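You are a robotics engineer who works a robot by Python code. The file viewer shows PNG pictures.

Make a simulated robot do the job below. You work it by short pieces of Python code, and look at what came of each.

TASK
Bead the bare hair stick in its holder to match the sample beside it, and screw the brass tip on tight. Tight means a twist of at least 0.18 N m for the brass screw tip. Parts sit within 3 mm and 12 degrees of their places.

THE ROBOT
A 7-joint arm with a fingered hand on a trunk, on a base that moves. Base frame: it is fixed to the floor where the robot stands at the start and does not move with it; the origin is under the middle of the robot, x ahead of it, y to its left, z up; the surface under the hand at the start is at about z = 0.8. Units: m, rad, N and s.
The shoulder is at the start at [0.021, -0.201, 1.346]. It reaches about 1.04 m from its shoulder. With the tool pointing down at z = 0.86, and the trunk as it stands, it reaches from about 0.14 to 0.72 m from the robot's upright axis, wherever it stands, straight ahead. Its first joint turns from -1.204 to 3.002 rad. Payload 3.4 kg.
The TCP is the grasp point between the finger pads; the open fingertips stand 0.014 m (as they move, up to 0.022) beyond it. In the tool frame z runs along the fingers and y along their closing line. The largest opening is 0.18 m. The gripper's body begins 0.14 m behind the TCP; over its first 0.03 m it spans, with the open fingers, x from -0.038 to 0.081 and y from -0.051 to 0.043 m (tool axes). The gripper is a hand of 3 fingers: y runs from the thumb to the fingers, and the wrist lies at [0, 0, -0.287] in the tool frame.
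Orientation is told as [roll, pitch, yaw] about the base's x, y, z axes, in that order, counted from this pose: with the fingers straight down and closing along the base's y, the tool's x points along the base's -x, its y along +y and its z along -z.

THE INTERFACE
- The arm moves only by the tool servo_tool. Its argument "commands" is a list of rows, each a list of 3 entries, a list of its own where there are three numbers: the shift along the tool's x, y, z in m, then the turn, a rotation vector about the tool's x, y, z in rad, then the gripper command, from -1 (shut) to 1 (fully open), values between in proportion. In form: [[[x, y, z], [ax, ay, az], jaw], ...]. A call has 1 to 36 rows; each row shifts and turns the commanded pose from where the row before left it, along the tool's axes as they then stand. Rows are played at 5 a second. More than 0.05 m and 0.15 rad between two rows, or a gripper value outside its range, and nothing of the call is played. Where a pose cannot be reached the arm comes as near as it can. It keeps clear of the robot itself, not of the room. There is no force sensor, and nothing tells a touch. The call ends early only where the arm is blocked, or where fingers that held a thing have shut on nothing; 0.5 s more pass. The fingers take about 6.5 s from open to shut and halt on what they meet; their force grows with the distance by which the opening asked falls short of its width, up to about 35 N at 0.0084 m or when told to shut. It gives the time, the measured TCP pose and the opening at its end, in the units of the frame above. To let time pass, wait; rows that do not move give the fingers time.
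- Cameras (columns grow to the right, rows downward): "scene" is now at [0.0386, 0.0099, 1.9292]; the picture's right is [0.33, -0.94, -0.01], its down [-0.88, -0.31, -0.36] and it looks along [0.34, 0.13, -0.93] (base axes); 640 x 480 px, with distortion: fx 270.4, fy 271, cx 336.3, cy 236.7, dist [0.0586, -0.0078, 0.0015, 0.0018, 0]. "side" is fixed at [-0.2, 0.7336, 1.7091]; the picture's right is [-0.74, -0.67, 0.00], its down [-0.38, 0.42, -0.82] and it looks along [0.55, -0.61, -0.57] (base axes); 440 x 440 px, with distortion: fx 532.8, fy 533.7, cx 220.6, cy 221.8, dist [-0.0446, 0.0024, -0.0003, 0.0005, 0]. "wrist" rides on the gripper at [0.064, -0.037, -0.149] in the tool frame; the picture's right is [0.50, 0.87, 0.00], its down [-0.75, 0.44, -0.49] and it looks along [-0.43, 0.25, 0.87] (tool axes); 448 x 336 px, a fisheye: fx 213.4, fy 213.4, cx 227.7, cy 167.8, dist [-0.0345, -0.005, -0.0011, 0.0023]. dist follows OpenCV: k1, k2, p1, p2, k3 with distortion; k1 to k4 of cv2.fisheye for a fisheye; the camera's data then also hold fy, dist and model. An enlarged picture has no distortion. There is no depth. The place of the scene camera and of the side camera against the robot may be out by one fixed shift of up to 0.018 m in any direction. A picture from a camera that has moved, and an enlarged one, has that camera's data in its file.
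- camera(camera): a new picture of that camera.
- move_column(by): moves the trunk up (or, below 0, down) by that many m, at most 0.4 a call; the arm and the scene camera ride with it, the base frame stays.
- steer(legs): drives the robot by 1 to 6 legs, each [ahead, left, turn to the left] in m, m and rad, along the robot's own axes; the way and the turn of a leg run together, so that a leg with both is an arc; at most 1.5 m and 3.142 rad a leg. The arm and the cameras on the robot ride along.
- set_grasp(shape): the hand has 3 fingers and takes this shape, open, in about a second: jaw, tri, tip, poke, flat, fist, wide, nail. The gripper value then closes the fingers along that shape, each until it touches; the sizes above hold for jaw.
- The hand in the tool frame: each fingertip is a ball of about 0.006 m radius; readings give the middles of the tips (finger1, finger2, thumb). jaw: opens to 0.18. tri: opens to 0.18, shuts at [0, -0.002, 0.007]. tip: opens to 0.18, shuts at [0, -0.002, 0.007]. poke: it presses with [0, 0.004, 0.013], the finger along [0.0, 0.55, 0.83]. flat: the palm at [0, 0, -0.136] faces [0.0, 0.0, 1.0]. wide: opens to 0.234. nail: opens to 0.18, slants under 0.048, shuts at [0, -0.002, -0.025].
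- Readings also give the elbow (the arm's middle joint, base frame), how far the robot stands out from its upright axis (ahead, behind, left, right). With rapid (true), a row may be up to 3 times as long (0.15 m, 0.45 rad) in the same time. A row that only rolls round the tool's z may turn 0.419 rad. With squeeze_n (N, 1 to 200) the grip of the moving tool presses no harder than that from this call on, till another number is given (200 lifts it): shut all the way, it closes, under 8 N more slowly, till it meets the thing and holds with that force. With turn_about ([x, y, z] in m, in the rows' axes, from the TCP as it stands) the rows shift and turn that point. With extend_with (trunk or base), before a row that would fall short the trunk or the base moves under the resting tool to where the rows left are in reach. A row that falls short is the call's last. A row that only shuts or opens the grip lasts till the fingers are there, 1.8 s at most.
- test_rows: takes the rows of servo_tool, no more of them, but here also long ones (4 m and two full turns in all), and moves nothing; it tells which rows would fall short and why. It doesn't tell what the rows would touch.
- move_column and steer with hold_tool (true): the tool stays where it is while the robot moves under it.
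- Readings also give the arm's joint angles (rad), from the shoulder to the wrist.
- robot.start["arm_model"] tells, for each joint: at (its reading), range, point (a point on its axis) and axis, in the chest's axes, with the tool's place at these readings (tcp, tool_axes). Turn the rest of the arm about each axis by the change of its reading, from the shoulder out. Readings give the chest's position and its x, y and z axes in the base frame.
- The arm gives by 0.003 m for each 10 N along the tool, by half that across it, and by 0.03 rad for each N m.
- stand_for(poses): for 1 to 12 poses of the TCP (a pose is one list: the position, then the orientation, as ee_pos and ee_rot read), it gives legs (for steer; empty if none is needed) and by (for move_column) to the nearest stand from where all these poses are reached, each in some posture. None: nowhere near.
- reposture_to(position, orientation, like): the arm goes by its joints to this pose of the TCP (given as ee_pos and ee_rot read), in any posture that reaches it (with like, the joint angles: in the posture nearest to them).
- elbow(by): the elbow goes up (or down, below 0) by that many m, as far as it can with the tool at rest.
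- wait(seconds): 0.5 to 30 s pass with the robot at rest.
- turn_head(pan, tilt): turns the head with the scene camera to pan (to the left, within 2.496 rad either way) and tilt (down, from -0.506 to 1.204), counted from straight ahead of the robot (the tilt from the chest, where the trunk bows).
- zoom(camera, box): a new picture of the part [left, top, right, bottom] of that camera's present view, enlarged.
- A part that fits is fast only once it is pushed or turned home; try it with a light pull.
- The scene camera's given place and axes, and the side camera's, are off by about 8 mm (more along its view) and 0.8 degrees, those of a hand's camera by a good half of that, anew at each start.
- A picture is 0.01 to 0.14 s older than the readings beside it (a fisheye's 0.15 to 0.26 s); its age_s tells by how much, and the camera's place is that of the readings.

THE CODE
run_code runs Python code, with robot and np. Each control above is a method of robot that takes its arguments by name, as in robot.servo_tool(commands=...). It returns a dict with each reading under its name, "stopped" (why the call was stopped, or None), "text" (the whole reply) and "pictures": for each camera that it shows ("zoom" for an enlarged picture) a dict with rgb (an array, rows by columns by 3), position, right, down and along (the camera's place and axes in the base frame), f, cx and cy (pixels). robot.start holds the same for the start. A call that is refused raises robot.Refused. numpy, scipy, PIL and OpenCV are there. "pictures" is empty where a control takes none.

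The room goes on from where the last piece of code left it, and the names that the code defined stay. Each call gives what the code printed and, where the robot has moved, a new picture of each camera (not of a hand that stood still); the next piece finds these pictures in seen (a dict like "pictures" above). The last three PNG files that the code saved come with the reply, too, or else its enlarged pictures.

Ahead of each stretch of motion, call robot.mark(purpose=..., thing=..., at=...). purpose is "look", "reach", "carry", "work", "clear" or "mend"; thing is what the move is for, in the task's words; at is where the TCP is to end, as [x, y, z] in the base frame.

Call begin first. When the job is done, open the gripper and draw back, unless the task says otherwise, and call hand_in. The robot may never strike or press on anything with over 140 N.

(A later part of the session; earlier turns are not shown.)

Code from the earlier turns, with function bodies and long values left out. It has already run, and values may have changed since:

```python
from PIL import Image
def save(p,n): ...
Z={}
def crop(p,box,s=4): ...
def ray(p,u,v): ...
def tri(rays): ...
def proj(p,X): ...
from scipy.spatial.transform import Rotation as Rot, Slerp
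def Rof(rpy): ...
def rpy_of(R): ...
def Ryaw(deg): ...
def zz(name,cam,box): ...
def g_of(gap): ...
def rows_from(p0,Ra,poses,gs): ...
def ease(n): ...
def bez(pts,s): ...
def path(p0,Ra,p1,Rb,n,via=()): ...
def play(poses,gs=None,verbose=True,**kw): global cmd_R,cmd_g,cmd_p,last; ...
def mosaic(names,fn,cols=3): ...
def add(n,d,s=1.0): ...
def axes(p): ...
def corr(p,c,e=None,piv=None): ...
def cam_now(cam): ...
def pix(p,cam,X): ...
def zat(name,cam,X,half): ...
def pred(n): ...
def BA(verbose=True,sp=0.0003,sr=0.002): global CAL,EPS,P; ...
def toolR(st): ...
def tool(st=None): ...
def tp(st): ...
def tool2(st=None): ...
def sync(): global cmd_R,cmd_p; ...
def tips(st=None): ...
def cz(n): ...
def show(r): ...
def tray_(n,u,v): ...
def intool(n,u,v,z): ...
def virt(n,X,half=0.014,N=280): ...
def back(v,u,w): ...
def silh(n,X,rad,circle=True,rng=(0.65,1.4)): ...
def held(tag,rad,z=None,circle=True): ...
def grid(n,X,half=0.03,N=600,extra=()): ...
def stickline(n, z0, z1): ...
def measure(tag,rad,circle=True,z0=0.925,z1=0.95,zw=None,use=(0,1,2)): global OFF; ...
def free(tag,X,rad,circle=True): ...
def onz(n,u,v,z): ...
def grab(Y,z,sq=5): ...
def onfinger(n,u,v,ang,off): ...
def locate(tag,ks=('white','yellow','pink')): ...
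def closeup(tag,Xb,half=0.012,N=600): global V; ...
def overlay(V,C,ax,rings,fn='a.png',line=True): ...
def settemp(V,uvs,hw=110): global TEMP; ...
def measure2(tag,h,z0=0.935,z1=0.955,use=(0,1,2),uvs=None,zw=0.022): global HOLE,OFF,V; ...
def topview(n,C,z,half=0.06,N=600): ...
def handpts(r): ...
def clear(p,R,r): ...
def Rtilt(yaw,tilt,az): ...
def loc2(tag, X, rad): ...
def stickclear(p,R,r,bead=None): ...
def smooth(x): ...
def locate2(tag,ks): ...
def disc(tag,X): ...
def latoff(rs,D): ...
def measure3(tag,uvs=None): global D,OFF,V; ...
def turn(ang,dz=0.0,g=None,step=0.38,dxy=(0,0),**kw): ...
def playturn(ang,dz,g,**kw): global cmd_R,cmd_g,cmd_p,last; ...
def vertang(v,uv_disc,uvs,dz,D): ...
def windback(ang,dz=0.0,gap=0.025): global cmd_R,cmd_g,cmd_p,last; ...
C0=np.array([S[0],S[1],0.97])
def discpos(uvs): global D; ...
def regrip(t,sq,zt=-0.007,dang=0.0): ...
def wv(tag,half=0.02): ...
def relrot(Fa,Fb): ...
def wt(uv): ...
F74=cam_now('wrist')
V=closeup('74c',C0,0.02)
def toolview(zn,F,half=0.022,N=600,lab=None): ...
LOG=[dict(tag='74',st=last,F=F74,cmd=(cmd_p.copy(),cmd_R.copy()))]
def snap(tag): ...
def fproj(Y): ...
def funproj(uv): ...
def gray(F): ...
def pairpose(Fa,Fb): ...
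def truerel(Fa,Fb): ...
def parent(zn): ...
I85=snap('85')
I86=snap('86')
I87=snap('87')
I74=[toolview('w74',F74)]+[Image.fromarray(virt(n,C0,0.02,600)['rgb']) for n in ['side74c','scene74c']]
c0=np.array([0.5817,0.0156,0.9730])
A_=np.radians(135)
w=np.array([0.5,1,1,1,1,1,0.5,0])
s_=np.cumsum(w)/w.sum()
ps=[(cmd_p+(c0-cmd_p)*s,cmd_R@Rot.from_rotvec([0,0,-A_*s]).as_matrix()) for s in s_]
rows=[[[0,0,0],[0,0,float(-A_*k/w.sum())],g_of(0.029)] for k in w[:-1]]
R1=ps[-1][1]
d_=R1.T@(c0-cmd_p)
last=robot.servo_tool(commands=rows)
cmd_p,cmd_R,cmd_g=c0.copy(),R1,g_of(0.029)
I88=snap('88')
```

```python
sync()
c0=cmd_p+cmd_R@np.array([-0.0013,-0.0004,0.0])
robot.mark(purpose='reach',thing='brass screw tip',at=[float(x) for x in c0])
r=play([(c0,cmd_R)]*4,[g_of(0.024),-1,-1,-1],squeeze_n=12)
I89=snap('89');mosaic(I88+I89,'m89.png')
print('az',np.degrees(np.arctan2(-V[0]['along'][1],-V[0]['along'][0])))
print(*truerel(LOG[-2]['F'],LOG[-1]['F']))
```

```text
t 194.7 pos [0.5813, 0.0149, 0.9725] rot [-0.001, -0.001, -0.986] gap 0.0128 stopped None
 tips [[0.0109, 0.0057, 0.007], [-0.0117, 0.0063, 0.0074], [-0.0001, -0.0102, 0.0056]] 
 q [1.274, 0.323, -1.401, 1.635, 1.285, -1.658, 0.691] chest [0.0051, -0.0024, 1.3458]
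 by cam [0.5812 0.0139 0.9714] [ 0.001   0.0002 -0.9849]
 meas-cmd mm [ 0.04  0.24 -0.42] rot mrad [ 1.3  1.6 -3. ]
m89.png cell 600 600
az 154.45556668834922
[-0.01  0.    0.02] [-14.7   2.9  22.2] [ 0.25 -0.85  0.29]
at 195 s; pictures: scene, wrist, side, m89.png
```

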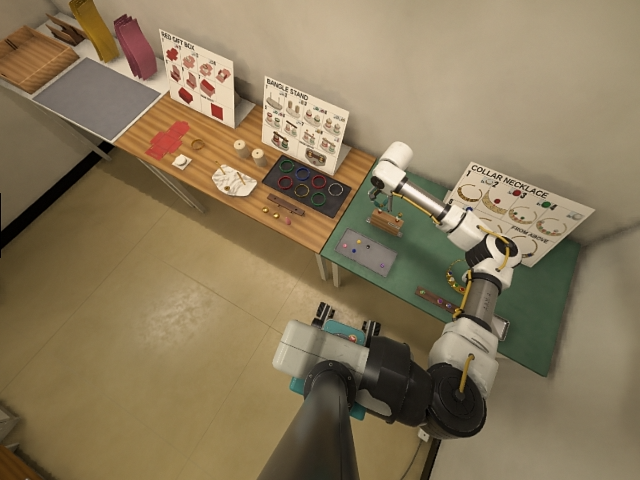

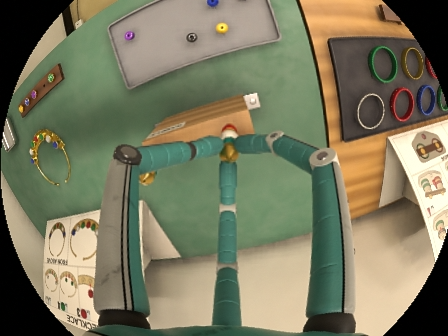

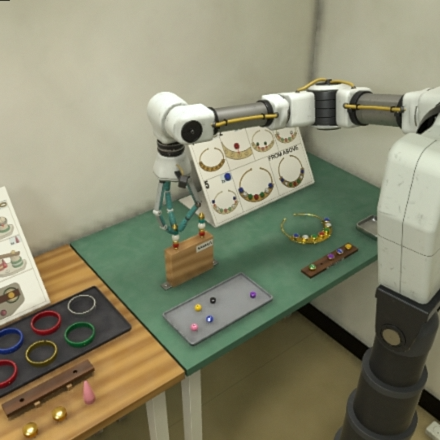

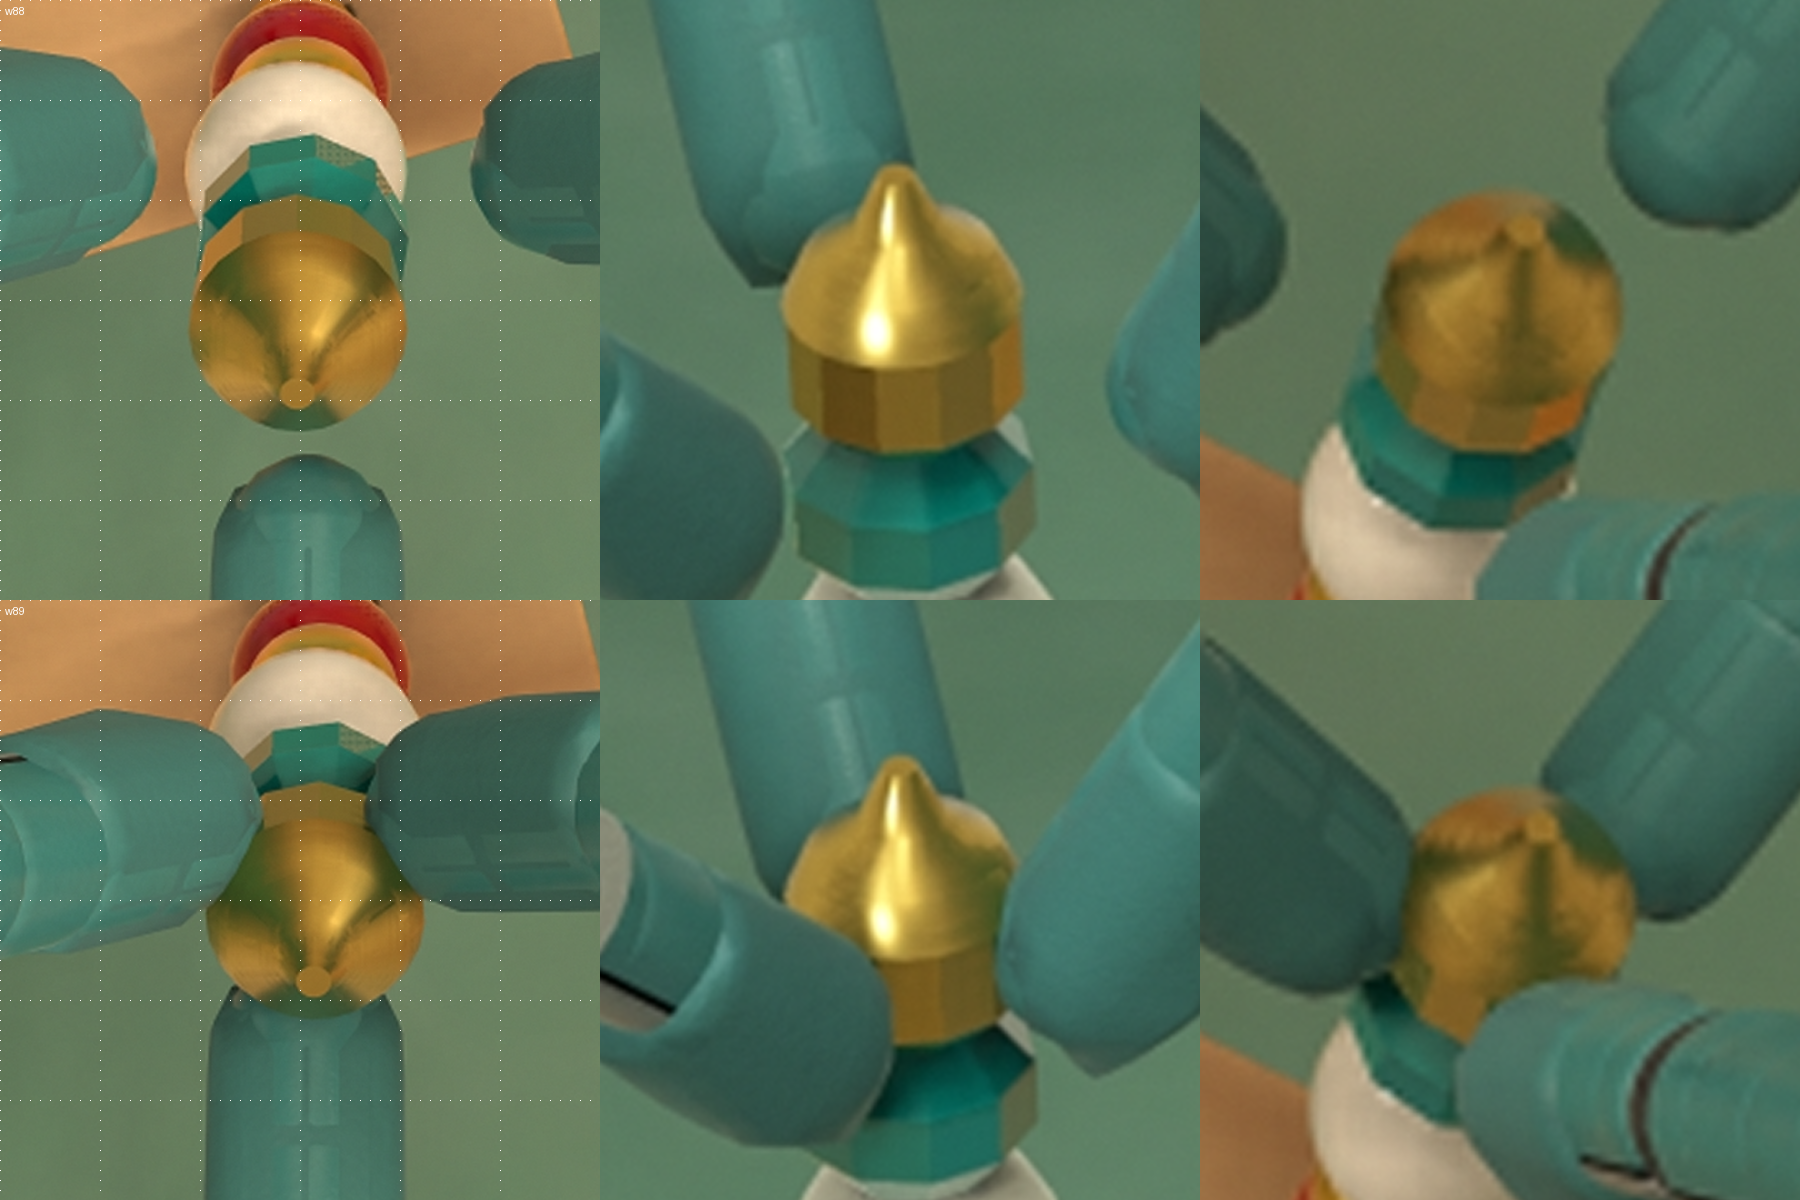

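```python
def twist(deg,n=2,hold=2,dxy=(0,0),**kw):
    global last,cmd_p,cmd_R,cmd_g
    a=np.radians(deg)
    rows=[[[dxy[0]/n,dxy[1]/n,0],[0,0,float(a/n)],-1] for _ in range(n)]+[[[0,0,0],[0,0,0],-1]]*hold
    last=robot.servo_tool(commands=rows,**kw)
    for rw in rows: cmd_p=cmd_p+cmd_R@np.array(rw[0],float);cmd_R=cmd_R@Rot.from_rotvec(rw[1]).as_matrix()
    cmd_g=-1;show(last)
robot.mark(purpose='work',thing='brass screw tip',at=[float(x) for x in c0])
twist(22)
I90=snap('90');mosaic(I89+I90,'m90.png')
print('az',np.degrees(np.arctan2(-V[0]['along'][1],-V[0]['along'][0])))
print(*truerel(LOG[-2]['F'],LOG[-1]['F']), 'cmd',np.radians(22)*1000)
```

```text
t 196.1 pos [0.5813, 0.015, 0.9728] rot [0.004, 0.003, -1.368] gap 0.013 stopped None
 tips [[0.0105, 0.0055, 0.006], [-0.0087, 0.0068, 0.0075], [-0.0001, -0.0102, 0.0056]] 
 q [1.255, 0.321, -1.375, 1.641, 1.265, -1.674, 1.068] chest [0.0051, -0.0022, 1.3453]
 by cam [0.5799 0.0142 0.9722] [ 0.0043  0.003  -1.3692]
 meas-cmd mm [-0.61  0.42  0.1 ] rot mrad [ 5.3 -1.6 -2.2]
m90.png cell 600 600
az 133.33781128341653
[17.4  21.62 -0.11] [   5.3   -0.8 -382.8] [ 1.11 -0.38 -0.28] cmd 383.9724354387525
at 196 s; pictures: scene, wrist, side, m90.png
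```

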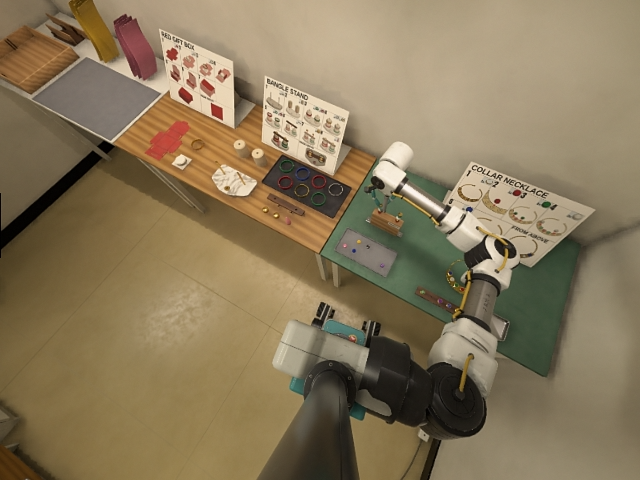

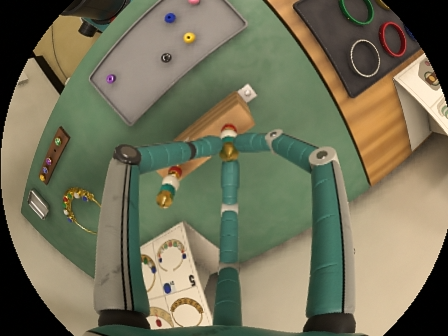

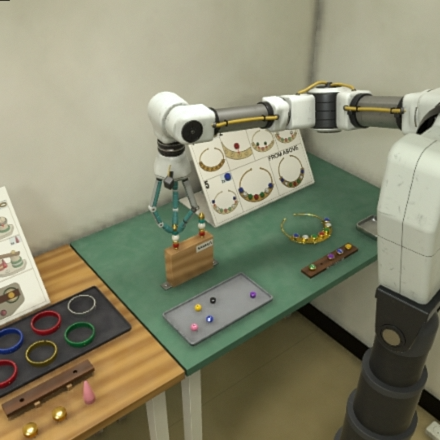

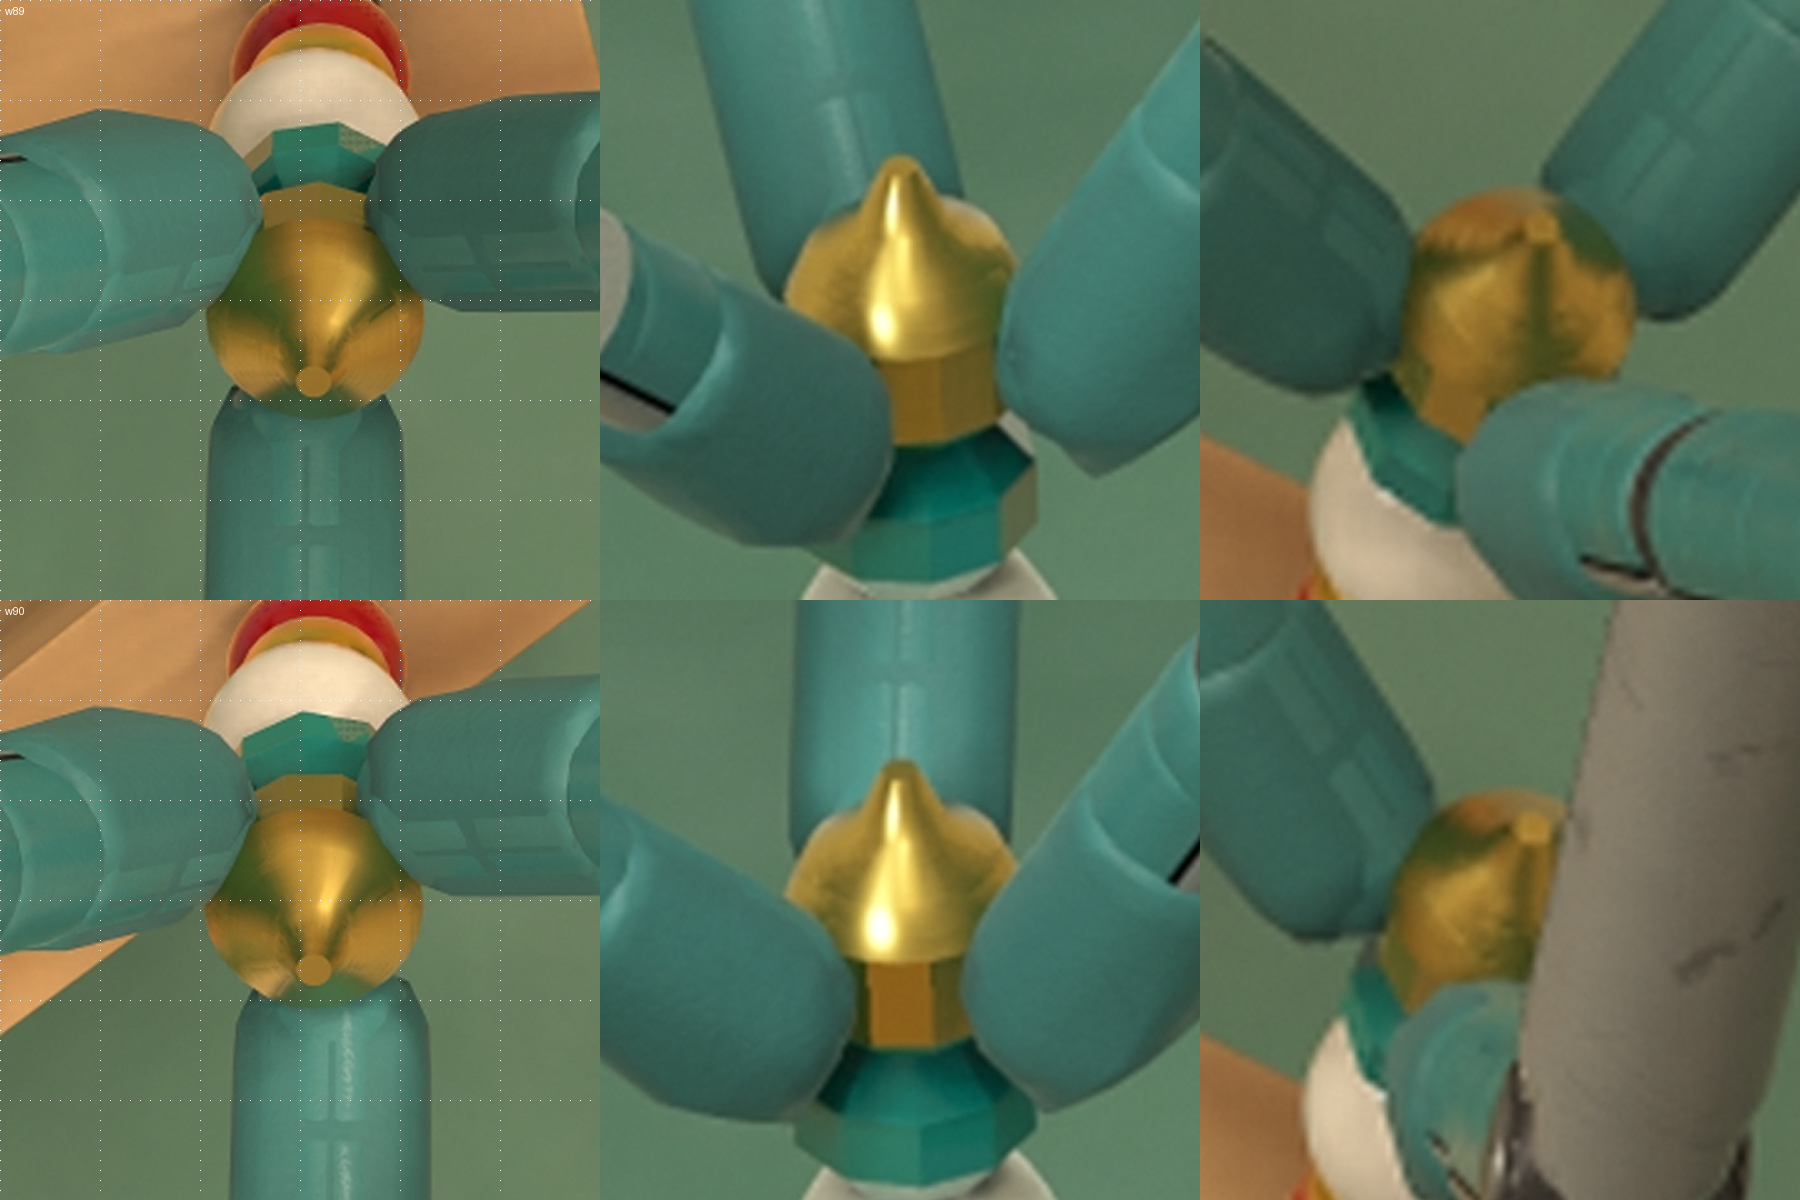

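```python
last=robot.wait(seconds=1.0);show(last)
I91=snap('91');mosaic(I90+I91,'m91.png')
print(relrot(LOG[-2]['F'],LOG[-1]['F']))
```

```text
t 197.1 pos [0.5814, 0.0152, 0.973] rot [0.005, 0.003, -1.366] gap 0.0129 stopped None
 tips [[0.0101, 0.005, 0.0071], [-0.0087, 0.0054, 0.0075], [-0.0008, -0.0118, 0.0073]] 
 q [1.255, 0.321, -1.375, 1.641, 1.265, -1.674, 1.068] chest [0.0051, -0.002, 1.3453]
 by cam [0.58   0.0144 0.9724] [ 0.0046  0.003  -1.368 ]
 meas-cmd mm [-0.5   0.61  0.31] rot mrad [ 5.5 -2.3 -0.6]
m91.png cell 600 600
(array([-0.1239, -0.0485, -0.0243,  0.0226, -0.2263,  1.8282]), np.float64(0.03525539859351767), 81)
at 197 s; pictures: scene, wrist, side, m91.png
```

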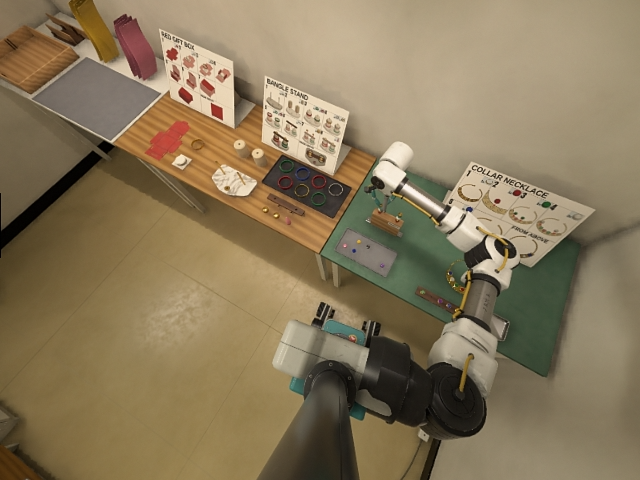

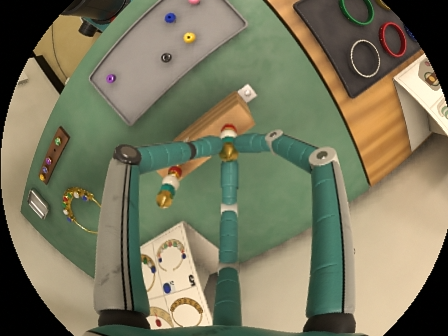

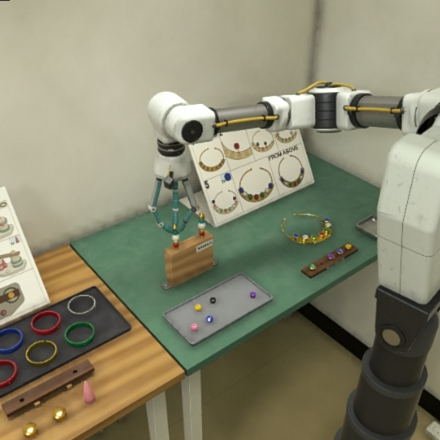

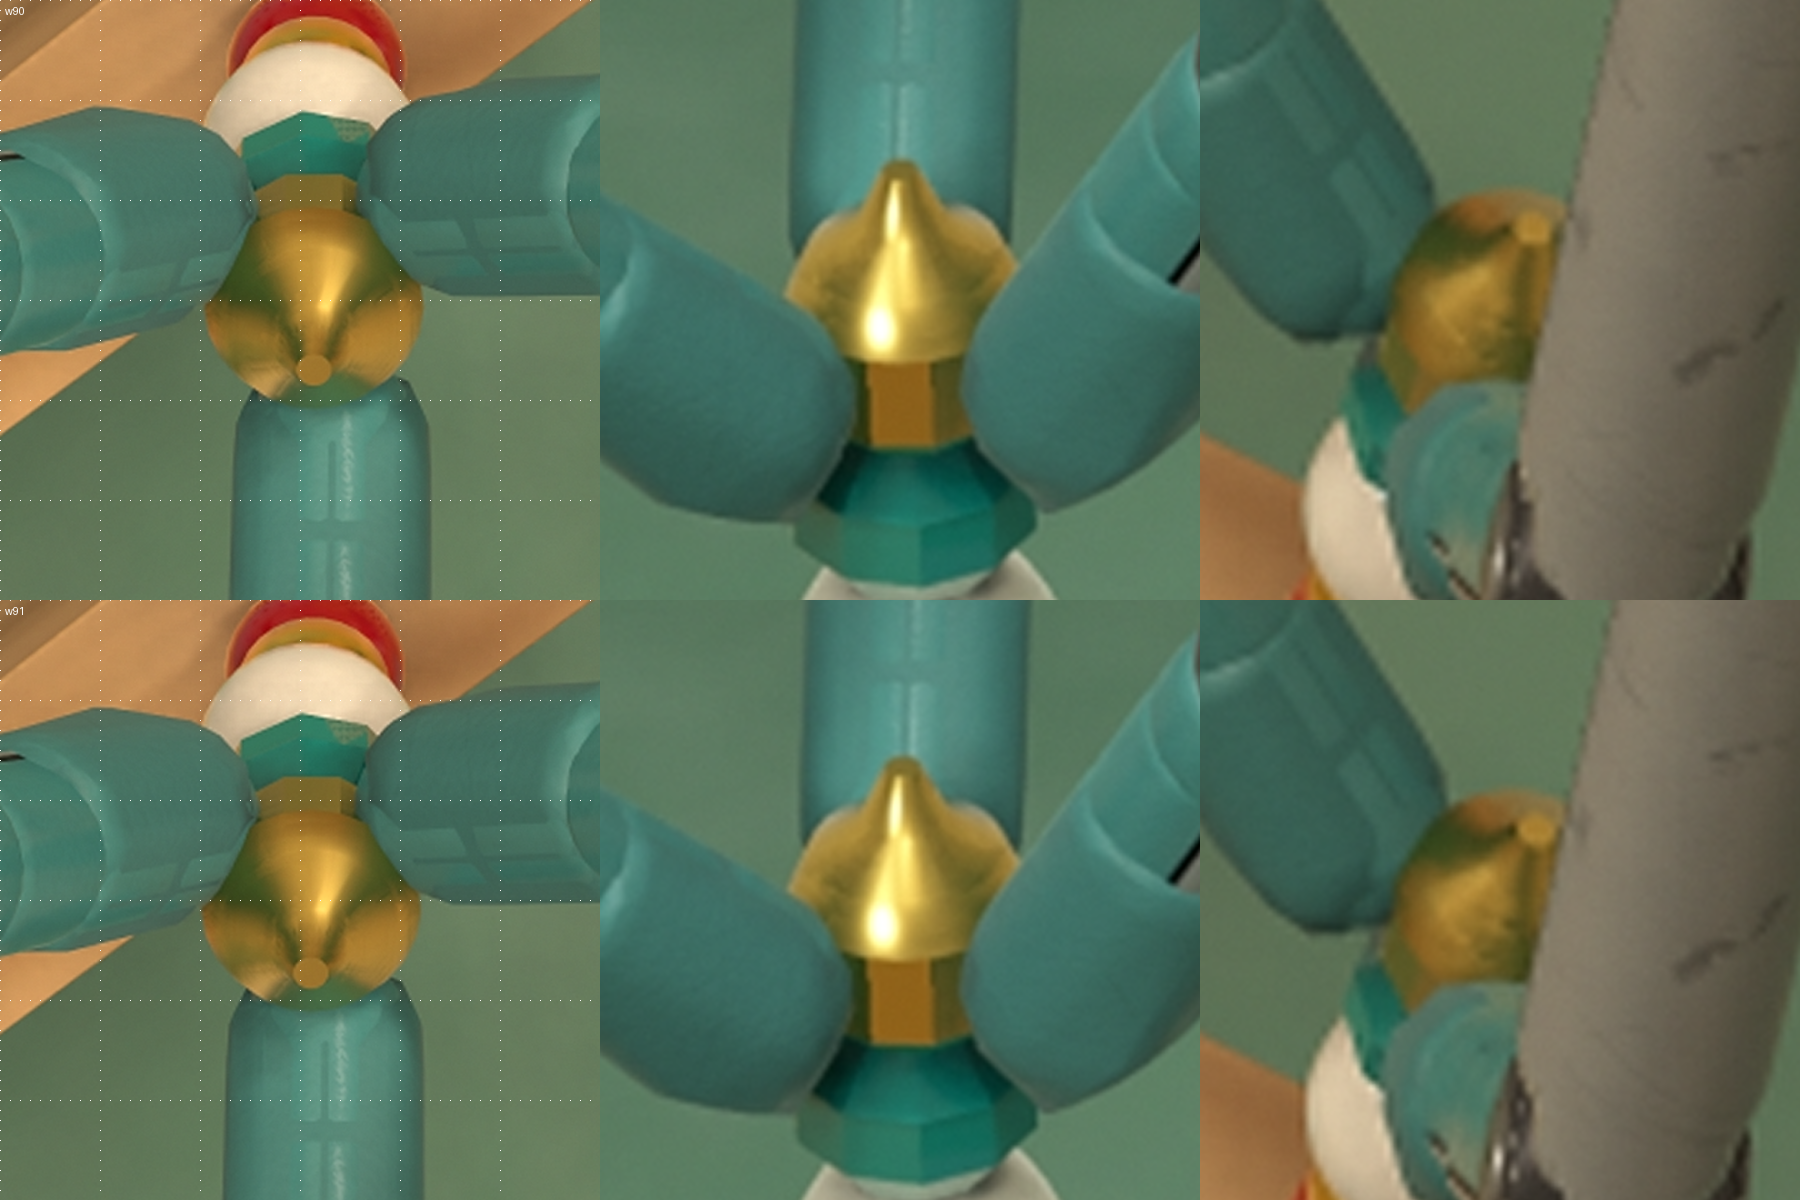

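```python
import time
UA=np.radians([30,150,-90.]);UU=np.exp(1j*UA)
def gsim(Pm,psi0,th0,d0,yawf,Nf,T,shiftf=None,samples=(),dt=0.0015,trace=False):
    # 2-D model of my own: complex plane = tool x,y at the grip; + angle = tightening
    n=len(Pm['kl']);col=lambda k:Pm[k][:,None]
    kl,kr,mu,cf,cj,ns=[col(k) for k in ('kl','kr','mu','cf','cj','ns')];l0,t0,shape=Pm['l0'],np.radians(Pm['t0']),Pm['shape'][:,None]
    c=np.zeros(n,complex);th=np.zeros(n)+np.radians(th0);h0=-np.asarray(d0,complex)*np.ones(n);h=h0.copy();yaw=np.zeros(n);sh=np.zeros(n,complex)
    ph=-np.radians(psi0)*np.ones(n)-th+np.radians(15)*(Pm['shape']%2)  # facet normal phase
    rb=5.2;ap=7.75;hw=2.07
    q=(c-h)[:,None]/UU;rt=q.real+np.sqrt((ap+rb+0.1)**2-q.imag**2);rad=rt.copy();lat=np.zeros((n,3));ft=np.zeros((n,3))
    out={};tq=[];smp=sorted(samples);P30=np.pi/6;free=np.array([1,1,0.]);ring=(shape==2)|(shape==3);circ=shape==4
    for k in range(int(T/dt)+2):
        t=k*dt;w=(yawf(t-0.17)-yaw)/0.1;N=np.asarray(Nf(t));N=(N[:,None] if N.ndim else N)*ns
        if shiftf is not None: sh=sh+(shiftf(t-0.17)-sh)*dt/0.1
        U=UU*np.exp(1j*yaw)[:,None];loc=(rad+1j*lat)*U;p=h[:,None]+loc-c[:,None]
        a=np.angle(p)-(th+ph)[:,None];m=np.round(a/P30);al=a-m*P30;r_=np.abs(p);er=p/r_
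        def fac(al):
            e=np.exp(1j*al);z=r_*e;dz=(z.real-ap)+1j*(z.imag-np.clip(z.imag,-hw,hw));dd=np.abs(dz);return np.maximum(rb-dd,0)*dz/dd/e
        f1=fac(al);f2=fac(al-P30*np.sign(al+1e-9))
        Fl=15*np.where(circ,np.maximum(ap+0.15+rb-r_,0),np.where(ring,0.6*(f1+f2),f1));fn=np.abs(Fl)+1e-9;nn=Fl/fn*er;nn=np.where(fn>1e-6,nn,er)
        ft=np.clip(ft,-mu*fn,mu*fn);F=(fn+1j*ft)*nn;cp=p-nn*4.7
        tau=-(np.conj(cp)*F).imag.sum(1);Fs=F.sum(1)
        g=np.maximum(np.abs(c)+np.abs(th)*l0/t0-l0,0)*40
        vc=(-Fs-g*c/np.sqrt(np.abs(c)**2+0.04))/0.2;wt_=(tau-g*l0/t0*th/np.sqrt(th**2+0.0008))/(4+0.15*(l0/t0)**2)
        vh=(Fs-6.7*(h-h0-sh))/0.5;Fq=F/U
        vr=(Fq.real-N-kr*(rad-rt+N/15))/cj;vl=(Fq.imag-kl*lat)/cj*free
        vs=vh[:,None]+(vr+1j*vl)*U+1j*w[:,None]*(loc-nn*4.7)-vc[:,None]-1j*wt_[:,None]*cp
        ft=(ft-12*(vs/nn).imag*dt)/(1+12*dt/cf)
        c=c+vc*dt;th=th+wt_*dt;h=h+vh*dt;rad=rad+vr*dt;lat=lat+vl*dt;yaw=yaw+w*dt
        if k%10==0: tq.append((tau,np.abs(Fs),-lat[:,0],-lat[:,1]))
        if smp and t>=smp[0]:
            out[smp.pop(0)]=np.c_[-lat[:,0],-lat[:,1],((c-h)*np.exp(-1j*yaw)).real,np.degrees(th)]
    return out,np.array(tq)
rng=np.random.default_rng(0)
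BND=dict(kl=(0.9,4.5),kr=(0.6,6),mu=(0.15,1.4),cf=(0.3,10),cj=(0.06,0.5),ns=(0.6,1.3),l0=(0.4,1.1),t0=(4,8))
def prior(n):
    Pm={k:np.exp(rng.uniform(np.log(a),np.log(b),n)) for k,(a,b) in BND.items()};Pm['shape']=rng.integers(0,5,n);Pm['N82']=rng.uniform(22,35,n)
    for s in '123': Pm['e'+s]=rng.normal(0,0.6,n)+1j*rng.normal(0,0.6,n)
    return Pm
lin=lambda ts,vs:(lambda t:np.interp(t,ts,vs))
def score(Pm,ret=False):
    rs=[];os_=[]
    o,_=gsim(Pm,-2.5,-2,-0.3+0.5j+Pm['e1'],lin([0.8,1.2],[0,np.radians(22)]),lin([0,0.3],[0,12]),3.0,samples=(0.7,1.95,2.95))
    ob=np.array([[0.6,0,-0.4,-2],[2.1,2.0,0.3,2.2],[1.5,1.45,0.2,2.2]]);m=np.stack([o[k] for k in sorted(o)],1);os_.append(m)
    rs.append(((m-ob)/[0.5,0.4,0.8,2.5]).reshape(len(m),-1));rs.append(((m[:,2]-m[:,1])[:,:2]+0.57)/0.12)
    o,_=gsim(Pm,-14.5,2.5,-1.0-0.3j+Pm['e2'],lin([0.9,2.3],[0,np.radians(35)]),lin([0,0.5],[0,28]),2.65,samples=(0.7,2.6))
    ob=np.array([[0.7,1.9,-1.2,-4],[3.4,4.3,-2.2,7]]);m=np.stack([o[k] for k in sorted(o)],1);os_.append(m);rs.append(((m-ob)/[0.7,0.7,1.5,3.5]).reshape(len(m),-1))
    Nf=lambda t:np.interp(t,[0,0.6],[0,35])+np.interp(t,[2.5,2.9],[0,1])*(Pm['N82']-35)+np.interp(t,[3.5,3.8],[0,1])*np.maximum(28-Pm['N82'],0)
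    o,tq=gsim(Pm,-7.5,1.5,-0.5+1.5j+Pm['e3'],lin([0.9,1.1,1.3,1.5,3.6,3.8,4.0],np.radians([0,5,15,20,20,25.7,49.5])),Nf,5.0,samples=(0.7,1.85,3.05,4.45,4.95))
    ob=np.array([[0.3,0.2,-0.9,-6],[4.3,5.3,-0.4,-5],[0.2,-0.3,-1.9,7],[8.7,12.8,4,-6],[10.4,12.3,5.5,-6]]);m=np.stack([o[k] for k in sorted(o)],1);os_.append(m)
    rs.append(((m-ob)/np.array([[0.6,0.6,1,3.5],[0.7,0.7,1.2,3.5],[1,1,1.5,3.5],[2,2,2.5,5],[2,2,2.5,5]])).reshape(len(m),-1))
    R_=np.nan_to_num(np.concatenate(rs,1),nan=50);sc=(4*np.log1p(R_**2/4)).sum(1)
    return (sc,os_,tq) if ret else sc
t_=time.time();PM=prior(1200);SC=score(PM);print(time.time()-t_)
for i in np.argsort(SC)[:14]: print(round(SC[i],1),{k:round(float(PM[k][i]),2) for k in list(BND)+['shape','N82']})
```

```text
4.96282172203064
67.7 {'kl': 1.33, 'kr': 5.24, 'mu': 0.67, 'cf': 8.65, 'cj': 0.46, 'ns': 0.78, 'l0': 0.97, 't0': 4.48, 'shape': 0.0, 'N82': 32.48}
68.6 {'kl': 2.34, 'kr': 2.73, 'mu': 1.01, 'cf': 8.5, 'cj': 0.09, 'ns': 0.99, 'l0': 0.87, 't0': 5.99, 'shape': 3.0, 'N82': 24.0}
68.8 {'kl': 2.16, 'kr': 1.43, 'mu': 1.1, 'cf': 4.98, 'cj': 0.26, 'ns': 0.66, 'l0': 0.83, 't0': 4.81, 'shape': 1.0, 'N82': 31.8}
69.7 {'kl': 1.17, 'kr': 0.64, 'mu': 1.1, 'cf': 2.41, 'cj': 0.09, 'ns': 0.65, 'l0': 0.52, 't0': 4.17, 'shape': 1.0, 'N82': 24.8}
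69.8 {'kl': 1.7, 'kr': 0.79, 'mu': 0.39, 'cf': 4.37, 'cj': 0.07, 'ns': 0.86, 'l0': 1.05, 't0': 4.22, 'shape': 2.0, 'N82': 25.41}
70.7 {'kl': 1.22, 'kr': 1.14, 'mu': 0.73, 'cf': 8.9, 'cj': 0.26, 'ns': 0.64, 'l0': 0.7, 't0': 4.67, 'shape': 0.0, 'N82': 34.69}
71.2 {'kl': 1.49, 'kr': 5.35, 'mu': 0.85, 'cf': 1.87, 'cj': 0.2, 'ns': 0.66, 'l0': 0.63, 't0': 4.27, 'shape': 4.0, 'N82': 26.45}
71.3 {'kl': 1.69, 'kr': 4.11, 'mu': 0.56, 'cf': 6.96, 'cj': 0.18, 'ns': 0.75, 'l0': 0.98, 't0': 4.82, 'shape': 0.0, 'N82': 33.44}
71.4 {'kl': 1.39, 'kr': 3.18, 'mu': 1.04, 'cf': 7.67, 'cj': 0.38, 'ns': 1.02, 'l0': 0.97, 't0': 5.65, 'shape': 4.0, 'N82': 32.56}
72.4 {'kl': 1.51, 'kr': 2.93, 'mu': 1.19, 'cf': 8.34, 'cj': 0.29, 'ns': 0.81, 'l0': 0.49, 't0': 4.26, 'shape': 2.0, 'N82': 27.8}
73.0 {'kl': 1.01, 'kr': 3.16, 'mu': 0.67, 'cf': 8.98, 'cj': 0.27, 'ns': 0.68, 'l0': 0.54, 't0': 5.33, 'shape': 1.0, 'N82': 34.69}
73.2 {'kl': 2.18, 'kr': 1.44, 'mu': 0.91, 'cf': 7.55, 'cj': 0.22, 'ns': 1.1, 'l0': 0.71, 't0': 5.38, 'shape': 1.0, 'N82': 24.39}
73.5 {'kl': 2.69, 'kr': 2.39, 'mu': 0.96, 'cf': 3.47, 'cj': 0.06, 'ns': 1.27, 'l0': 1.1, 't0': 4.17, 'shape': 2.0, 'N82': 22.78}
73.5 {'kl': 0.91, 'kr': 3.17, 'mu': 1.06, 'cf': 5.61, 'cj': 0.13, 'ns': 0.62, 'l0': 0.72, 't0': 4.8, 'shape': 0.0, 'N82': 23.77}
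at 197 s; pictures: none, as the robot has not moved
```

```python
BND.update(cf=(0.2,15),t0=(3,8),mu=(0.08,1.4))
take=lambda Pm,i:{k:v[i] for k,v in Pm.items()}
def mutate(Pm,s):
    n=len(Pm['kl']);Q={}
    for k,(a,b) in BND.items(): Q[k]=np.clip(Pm[k]*np.exp(rng.normal(0,s*np.log(b/a),n)*(rng.random(n)<0.6)),a,b)
    Q['shape']=Pm['shape'].copy();Q['N82']=np.clip(Pm['N82']+rng.normal(0,s*20,n),10,35)
    for e in ('e1','e2','e3'): Q[e]=Pm[e]+(rng.normal(0,s*2.5,n)+1j*rng.normal(0,s*2.5,n))*(rng.random(n)<0.6)
    return Q
pen=lambda Pm:sum(np.abs(Pm[e])**2/0.5 for e in ('e1','e2','e3'))
SC=SC+pen(PM);t_=time.time()
for it in range(10):
    idx=np.concatenate([np.where(PM['shape']==s)[0][np.argsort(SC[PM['shape']==s])[:30]] for s in range(5)])
    PM,SC=take(PM,idx),SC[idx];Q=mutate(take(PM,np.repeat(np.arange(len(idx)),8)),0.2 if it<6 else 0.1);sq=score(Q)+pen(Q)
    PM={k:np.concatenate([PM[k],Q[k]]) for k in PM};SC=np.r_[SC,sq]
print(time.time()-t_)
best=[]
for s in range(5):
    ii=np.where(PM['shape']==s)[0];ii=ii[np.argsort(SC[ii])[:3]];best.append(ii[0])
    for i in ii: print(round(SC[i],1),{k:round(float(PM[k][i]),2) for k in list(BND)+['shape','N82']})
sc,os_,tq=score(take(PM,np.array(best)),True)
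for j in range(5): print(j,np.round(np.concatenate([o[j] for o in os_]),1).tolist(),'peak',tq[:,0,j].max().round(),tq[:,0,j].min().round())
```

```text
46.21258187294006
59.8 {'kl': 1.63, 'kr': 0.97, 'mu': 0.82, 'cf': 5.24, 'cj': 0.14, 'ns': 0.64, 'l0': 1.07, 't0': 3.24, 'shape': 0.0, 'N82': 14.0}
59.9 {'kl': 1.58, 'kr': 1.48, 'mu': 0.87, 'cf': 3.74, 'cj': 0.14, 'ns': 0.66, 'l0': 0.93, 't0': 3.76, 'shape': 0.0, 'N82': 13.47}
60.1 {'kl': 1.83, 'kr': 1.18, 'mu': 1.4, 'cf': 5.32, 'cj': 0.12, 'ns': 0.71, 'l0': 0.9, 't0': 3.0, 'shape': 0.0, 'N82': 16.67}
55.2 {'kl': 1.49, 'kr': 0.78, 'mu': 1.3, 'cf': 7.63, 'cj': 0.07, 'ns': 0.93, 'l0': 0.62, 't0': 3.62, 'shape': 1.0, 'N82': 10.0}
55.7 {'kl': 1.45, 'kr': 0.68, 'mu': 1.4, 'cf': 7.13, 'cj': 0.09, 'ns': 0.93, 'l0': 0.69, 't0': 3.93, 'shape': 1.0, 'N82': 14.63}
56.2 {'kl': 1.45, 'kr': 0.68, 'mu': 1.1, 'cf': 7.13, 'cj': 0.12, 'ns': 0.93, 'l0': 0.63, 't0': 3.93, 'shape': 1.0, 'N82': 13.28}
58.6 {'kl': 2.03, 'kr': 2.95, 'mu': 1.4, 'cf': 5.67, 'cj': 0.13, 'ns': 0.76, 'l0': 0.56, 't0': 3.07, 'shape': 2.0, 'N82': 35.0}
58.7 {'kl': 2.0, 'kr': 4.98, 'mu': 1.4, 'cf': 8.74, 'cj': 0.07, 'ns': 0.84, 'l0': 0.74, 't0': 3.12, 'shape': 2.0, 'N82': 34.02}
59.2 {'kl': 1.64, 'kr': 2.64, 'mu': 1.4, 'cf': 8.34, 'cj': 0.06, 'ns': 0.75, 'l0': 0.61, 't0': 3.0, 'shape': 2.0, 'N82': 34.09}
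56.2 {'kl': 1.35, 'kr': 0.95, 'mu': 1.4, 'cf': 6.3, 'cj': 0.22, 'ns': 0.64, 'l0': 0.7, 't0': 4.23, 'shape': 3.0, 'N82': 34.42}
56.6 {'kl': 1.73, 'kr': 2.76, 'mu': 1.2, 'cf': 9.16, 'cj': 0.06, 'ns': 0.82, 'l0': 1.1, 't0': 3.56, 'shape': 3.0, 'N82': 19.27}
56.6 {'kl': 1.5, 'kr': 1.94, 'mu': 1.07, 'cf': 9.16, 'cj': 0.06, 'ns': 0.82, 'l0': 1.1, 't0': 4.03, 'shape': 3.0, 'N82': 19.46}
55.2 {'kl': 1.92, 'kr': 2.44, 'mu': 0.62, 'cf': 5.1, 'cj': 0.07, 'ns': 0.94, 'l0': 1.0, 't0': 3.0, 'shape': 4.0, 'N82': 35.0}
56.1 {'kl': 1.47, 'kr': 2.28, 'mu': 1.4, 'cf': 3.41, 'cj': 0.09, 'ns': 0.72, 'l0': 1.1, 't0': 3.0, 'shape': 4.0, 'N82': 35.0}
57.1 {'kl': 1.07, 'kr': 0.64, 'mu': 1.4, 'cf': 3.68, 'cj': 0.1, 'ns': 0.62, 'l0': 1.05, 't0': 4.17, 'shape': 4.0, 'N82': 10.0}
0 [[0.1, 0.1, -0.3, -2.8], [2.2, 2.3, 0.5, 3.4], [1.8, 1.8, 0.1, 3.4], [0.1, 0.5, -0.9, -0.3], [3.2, 5.3, -0.7, 3.0], [0.4, -0.0, -1.2, 0.9], [4.3, 2.7, 0.0, 3.1], [4.7, 2.5, -0.8, 2.9], [8.5, 6.1, 1.0, 2.4], [8.5, 5.9, 0.7, 1.7]] peak 106.0 -2.0
1 [[-0.5, -0.5, -0.2, 2.7], [2.3, 2.2, 0.9, 3.7], [1.7, 1.6, 0.5, 3.5], [0.9, 0.9, -2.6, -4.1], [4.9, 6.2, -1.7, 2.5], [0.7, 0.7, -2.0, -2.6], [4.3, 5.0, -0.8, -2.7], [3.9, 4.6, -1.9, 3.3], [8.4, 9.7, 0.3, -4.3], [8.7, 9.7, -0.1, -4.8]] peak 55.0 -90.0
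2 [[0.0, 0.0, -0.4, -2.5], [1.8, 2.1, 0.6, 4.3], [1.6, 1.6, 0.3, 3.8], [0.7, 0.7, -1.1, -2.4], [3.0, 4.0, -0.6, 3.3], [0.9, 0.1, -0.9, -1.1], [4.8, 3.3, 0.3, 4.4], [5.4, 4.0, 0.3, 3.1], [9.2, 7.6, 2.1, 2.1], [9.2, 7.0, 2.4, 1.0]] peak 180.0 -158.0
3 [[-0.3, -0.3, -0.6, 0.6], [2.2, 2.1, 0.2, 4.7], [1.8, 1.5, -0.2, 4.6], [0.7, 0.8, -2.2, -3.7], [4.7, 5.6, -1.7, 5.3], [0.5, 0.6, -1.0, -3.7], [3.6, 2.4, 0.0, -1.5], [3.3, 1.7, -0.4, 0.9], [7.8, 6.2, 1.4, 0.8], [8.3, 6.3, 1.1, -3.0]] peak 204.0 -173.0
4 [[0.0, -0.0, -0.1, -2.0], [2.0, 1.9, 0.3, 3.2], [1.6, 1.4, -0.1, 3.0], [0.2, 0.2, -1.5, 1.6], [4.4, 5.4, -1.1, 3.1], [0.4, 0.1, -1.5, 0.2], [4.2, 3.4, -0.8, -1.8], [5.7, 3.6, -1.7, -1.7], [8.4, 9.2, 1.3, -0.5], [7.4, 9.3, 1.9, -0.4]] peak -0.0 -83.0
at 197 s; pictures: none, as the robot has not moved
```

```python
idx=np.concatenate([np.where(PM['shape']==s)[0][np.argsort(SC[PM['shape']==s])[[0,3,8,15]]] for s in range(5)]);POST=take(PM,idx);POST['mu']=np.minimum(POST['mu'],1.0);nP=len(idx)
import itertools
def evalS(strats,fresh=False,T=2.6):
    A=np.repeat(np.array(strats,float),nP,0);Pm=take(POST,np.tile(np.arange(nP),len(strats)))
    N,ang,spd,sx,sy=A.T;dur=ang/spd
    fr=lambda t:np.clip((t-0.6)/dur,0,1)
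    o,tq=gsim(Pm,14.5,2,0.2+0.5j+0.7*Pm['e1'],lambda t:np.radians(ang)*fr(t),lambda t:N*min(t/0.3,1),T,shiftf=lambda t:(sx+1j*sy)*np.clip((t-0.6)/np.minimum(dur,0.4),0,1))
    tau=tq[:,0];wn=8;sus=np.min([tau[i:len(tau)-wn+i] for i in range(wn)],0).max(0).reshape(-1,nP)
    res=np.c_[np.percentile(sus,15,axis=1),np.median(sus,1),np.median(tau.max(0).reshape(-1,nP),1),np.percentile(tau[50:].min(0).reshape(-1,nP),15,axis=1),np.median(tq[:,1].max(0).reshape(-1,nP),1),np.median(tq[:,2].max(0).reshape(-1,nP),1),np.median(tq[:,3].max(0).reshape(-1,nP),1)]
    return res,tq
strats=list(itertools.product([6,9,12,16,22],[48,72,96],[120],[4,0,-3,-6],[-3,0,3]))
res,_=evalS(strats)
print('N ang spd sx sy | p15 sustained, median sustained, median peak, neg, Flat, d1, d2')
for i in np.argsort(-res[:,0])[:25]: print(strats[i],np.round(res[i]))
print()
for i,s in enumerate(strats):
    if s[0]==12 and s[1]==72 or (s[3]==0 and s[4]==0): print(s,np.round(res[i]))
```

```text
N ang spd sx sy | p15 sustained, median sustained, median peak, neg, Flat, d1, d2
(16, 96, 120, -6, 0) [256. 270. 304.  -0.  31.  13.   5.]
(16, 72, 120, -6, 3) [247. 276. 299.  -0.  24.  11.   5.]
(22, 96, 120, -6, 3) [230. 264. 302. -40.  30.  12.   7.]
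(16, 96, 120, -6, 3) [228. 262. 316.  -0.  27.  11.   6.]
(12, 96, 120, -6, 0) [220. 267. 295.  -0.  28.  12.   3.]
(16, 72, 120, -3, 0) [219. 235. 261.  -0.  14.  10.   7.]
(16, 96, 120, -3, 0) [218. 252. 284.  -0.  18.  11.   8.]
(16, 72, 120, -6, 0) [211. 241. 248.  -0.  20.  12.   5.]
(22, 72, 120, -6, 3) [210. 252. 274.  -6.  25.  11.   6.]
(12, 72, 120, -6, 3) [204. 240. 282.  -0.  23.  10.   3.]
(16, 96, 120, 0, -3) [202. 221. 246.  -0.  11.  11.  10.]
(12, 96, 120, -6, 3) [201. 233. 315.  -0.  24.  11.   4.]
(9, 96, 120, -6, -3) [201. 234. 253.  -0.  28.  13.   3.]
(22, 72, 120, -3, 3) [197. 217. 269.  -6.  21.  10.   6.]
(22, 96, 120, -6, 0) [194. 262. 285.  -6.  29.  14.   8.]
(22, 96, 120, -3, 3) [193. 222. 281. -40.  23.  10.   8.]
(12, 96, 120, -3, 0) [193. 225. 269.  -0.  14.  10.   7.]
(12, 72, 120, -6, 0) [192. 217. 245.  -0.  21.  11.   3.]
(12, 96, 120, -6, -3) [192. 238. 245.  -0.  28.  14.   4.]
(12, 72, 120, -3, 0) [191. 221. 253.  -0.  13.   9.   5.]
(16, 96, 120, -3, -3) [190. 219. 258.  -0.  21.  13.   7.]
(16, 72, 120, -3, 3) [189. 214. 271.  -0.  18.   9.   6.]
(16, 96, 120, -3, 3) [188. 213. 271.  -0.  18.   9.   7.]
(22, 96, 120, -3, 0) [188. 248. 278. -17.  22.  12.   9.]
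(9, 96, 120, -6, 0) [187. 223. 296.  -0.  24.  11.   3.]

(6, 48, 120, 0, 0) [ 96. 120. 132.  -0.   3.   4.   4.]
(6, 72, 120, 0, 0) [ 98. 131. 150.  -0.   5.   6.   5.]
(6, 96, 120, 0, 0) [106. 139. 158.  -0.   6.   6.   5.]
(9, 48, 120, 0, 0) [127. 142. 172.  -0.   4.   5.   5.]
(9, 72, 120, 0, 0) [143. 165. 183.  -0.   6.   7.   7.]
(9, 96, 120, 0, 0) [144. 179. 194.  -0.   7.   8.   8.]
(12, 48, 120, 0, 0) [139. 152. 195.  -0.   5.   5.   5.]
(12, 72, 120, 4, -3) [121. 136. 164.  -0.  11.   6.  10.]
(12, 72, 120, 4, 0) [114. 130. 168.  -0.   8.   5.   9.]
(12, 72, 120, 4, 3) [110. 123. 165.  -0.   9.   5.   7.]
(12, 72, 120, 0, -3) [158. 177. 212.  -0.   8.   8.   8.]
(12, 72, 120, 0, 0) [161. 176. 206.  -0.   7.   8.   7.]
(12, 72, 120, 0, 3) [142. 157. 202.  -0.  10.   6.   6.]
(12, 72, 120, -3, -3) [149. 165. 204.  -0.  12.  10.   5.]
(12, 72, 120, -3, 0) [191. 221. 253.  -0.  13.   9.   5.]
(12, 72, 120, -3, 3) [175. 198. 245.  -0.  15.   8.   5.]
(12, 72, 120, -6, -3) [142. 186. 199.  -0.  18.  12.   4.]
(12, 72, 120, -6, 0) [192. 217. 245.  -0.  21.  11.   3.]
(12, 72, 120, -6, 3) [204. 240. 282.  -0.  23.  10.   3.]
(12, 96, 120, 0, 0) [166. 190. 215.  -0.   8.   9.   9.]
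(16, 48, 120, 0, 0) [151. 158. 195.  -0.   8.   6.   5.]
(16, 72, 120, 0, 0) [164. 189. 230.  -0.   9.   8.   8.]
(16, 96, 120, 0, 0) [172. 193. 241.  -0.  11.   9.  10.]
(22, 48, 120, 0, 0) [147. 172. 201. -23.  11.   6.   6.]
(22, 72, 120, 0, 0) [181. 195. 226.  -6.  13.   9.   8.]
(22, 96, 120, 0, 0) [181. 194. 241. -28.  13.  10.  10.]
at 197 s; pictures: none, as the robot has not moved
```

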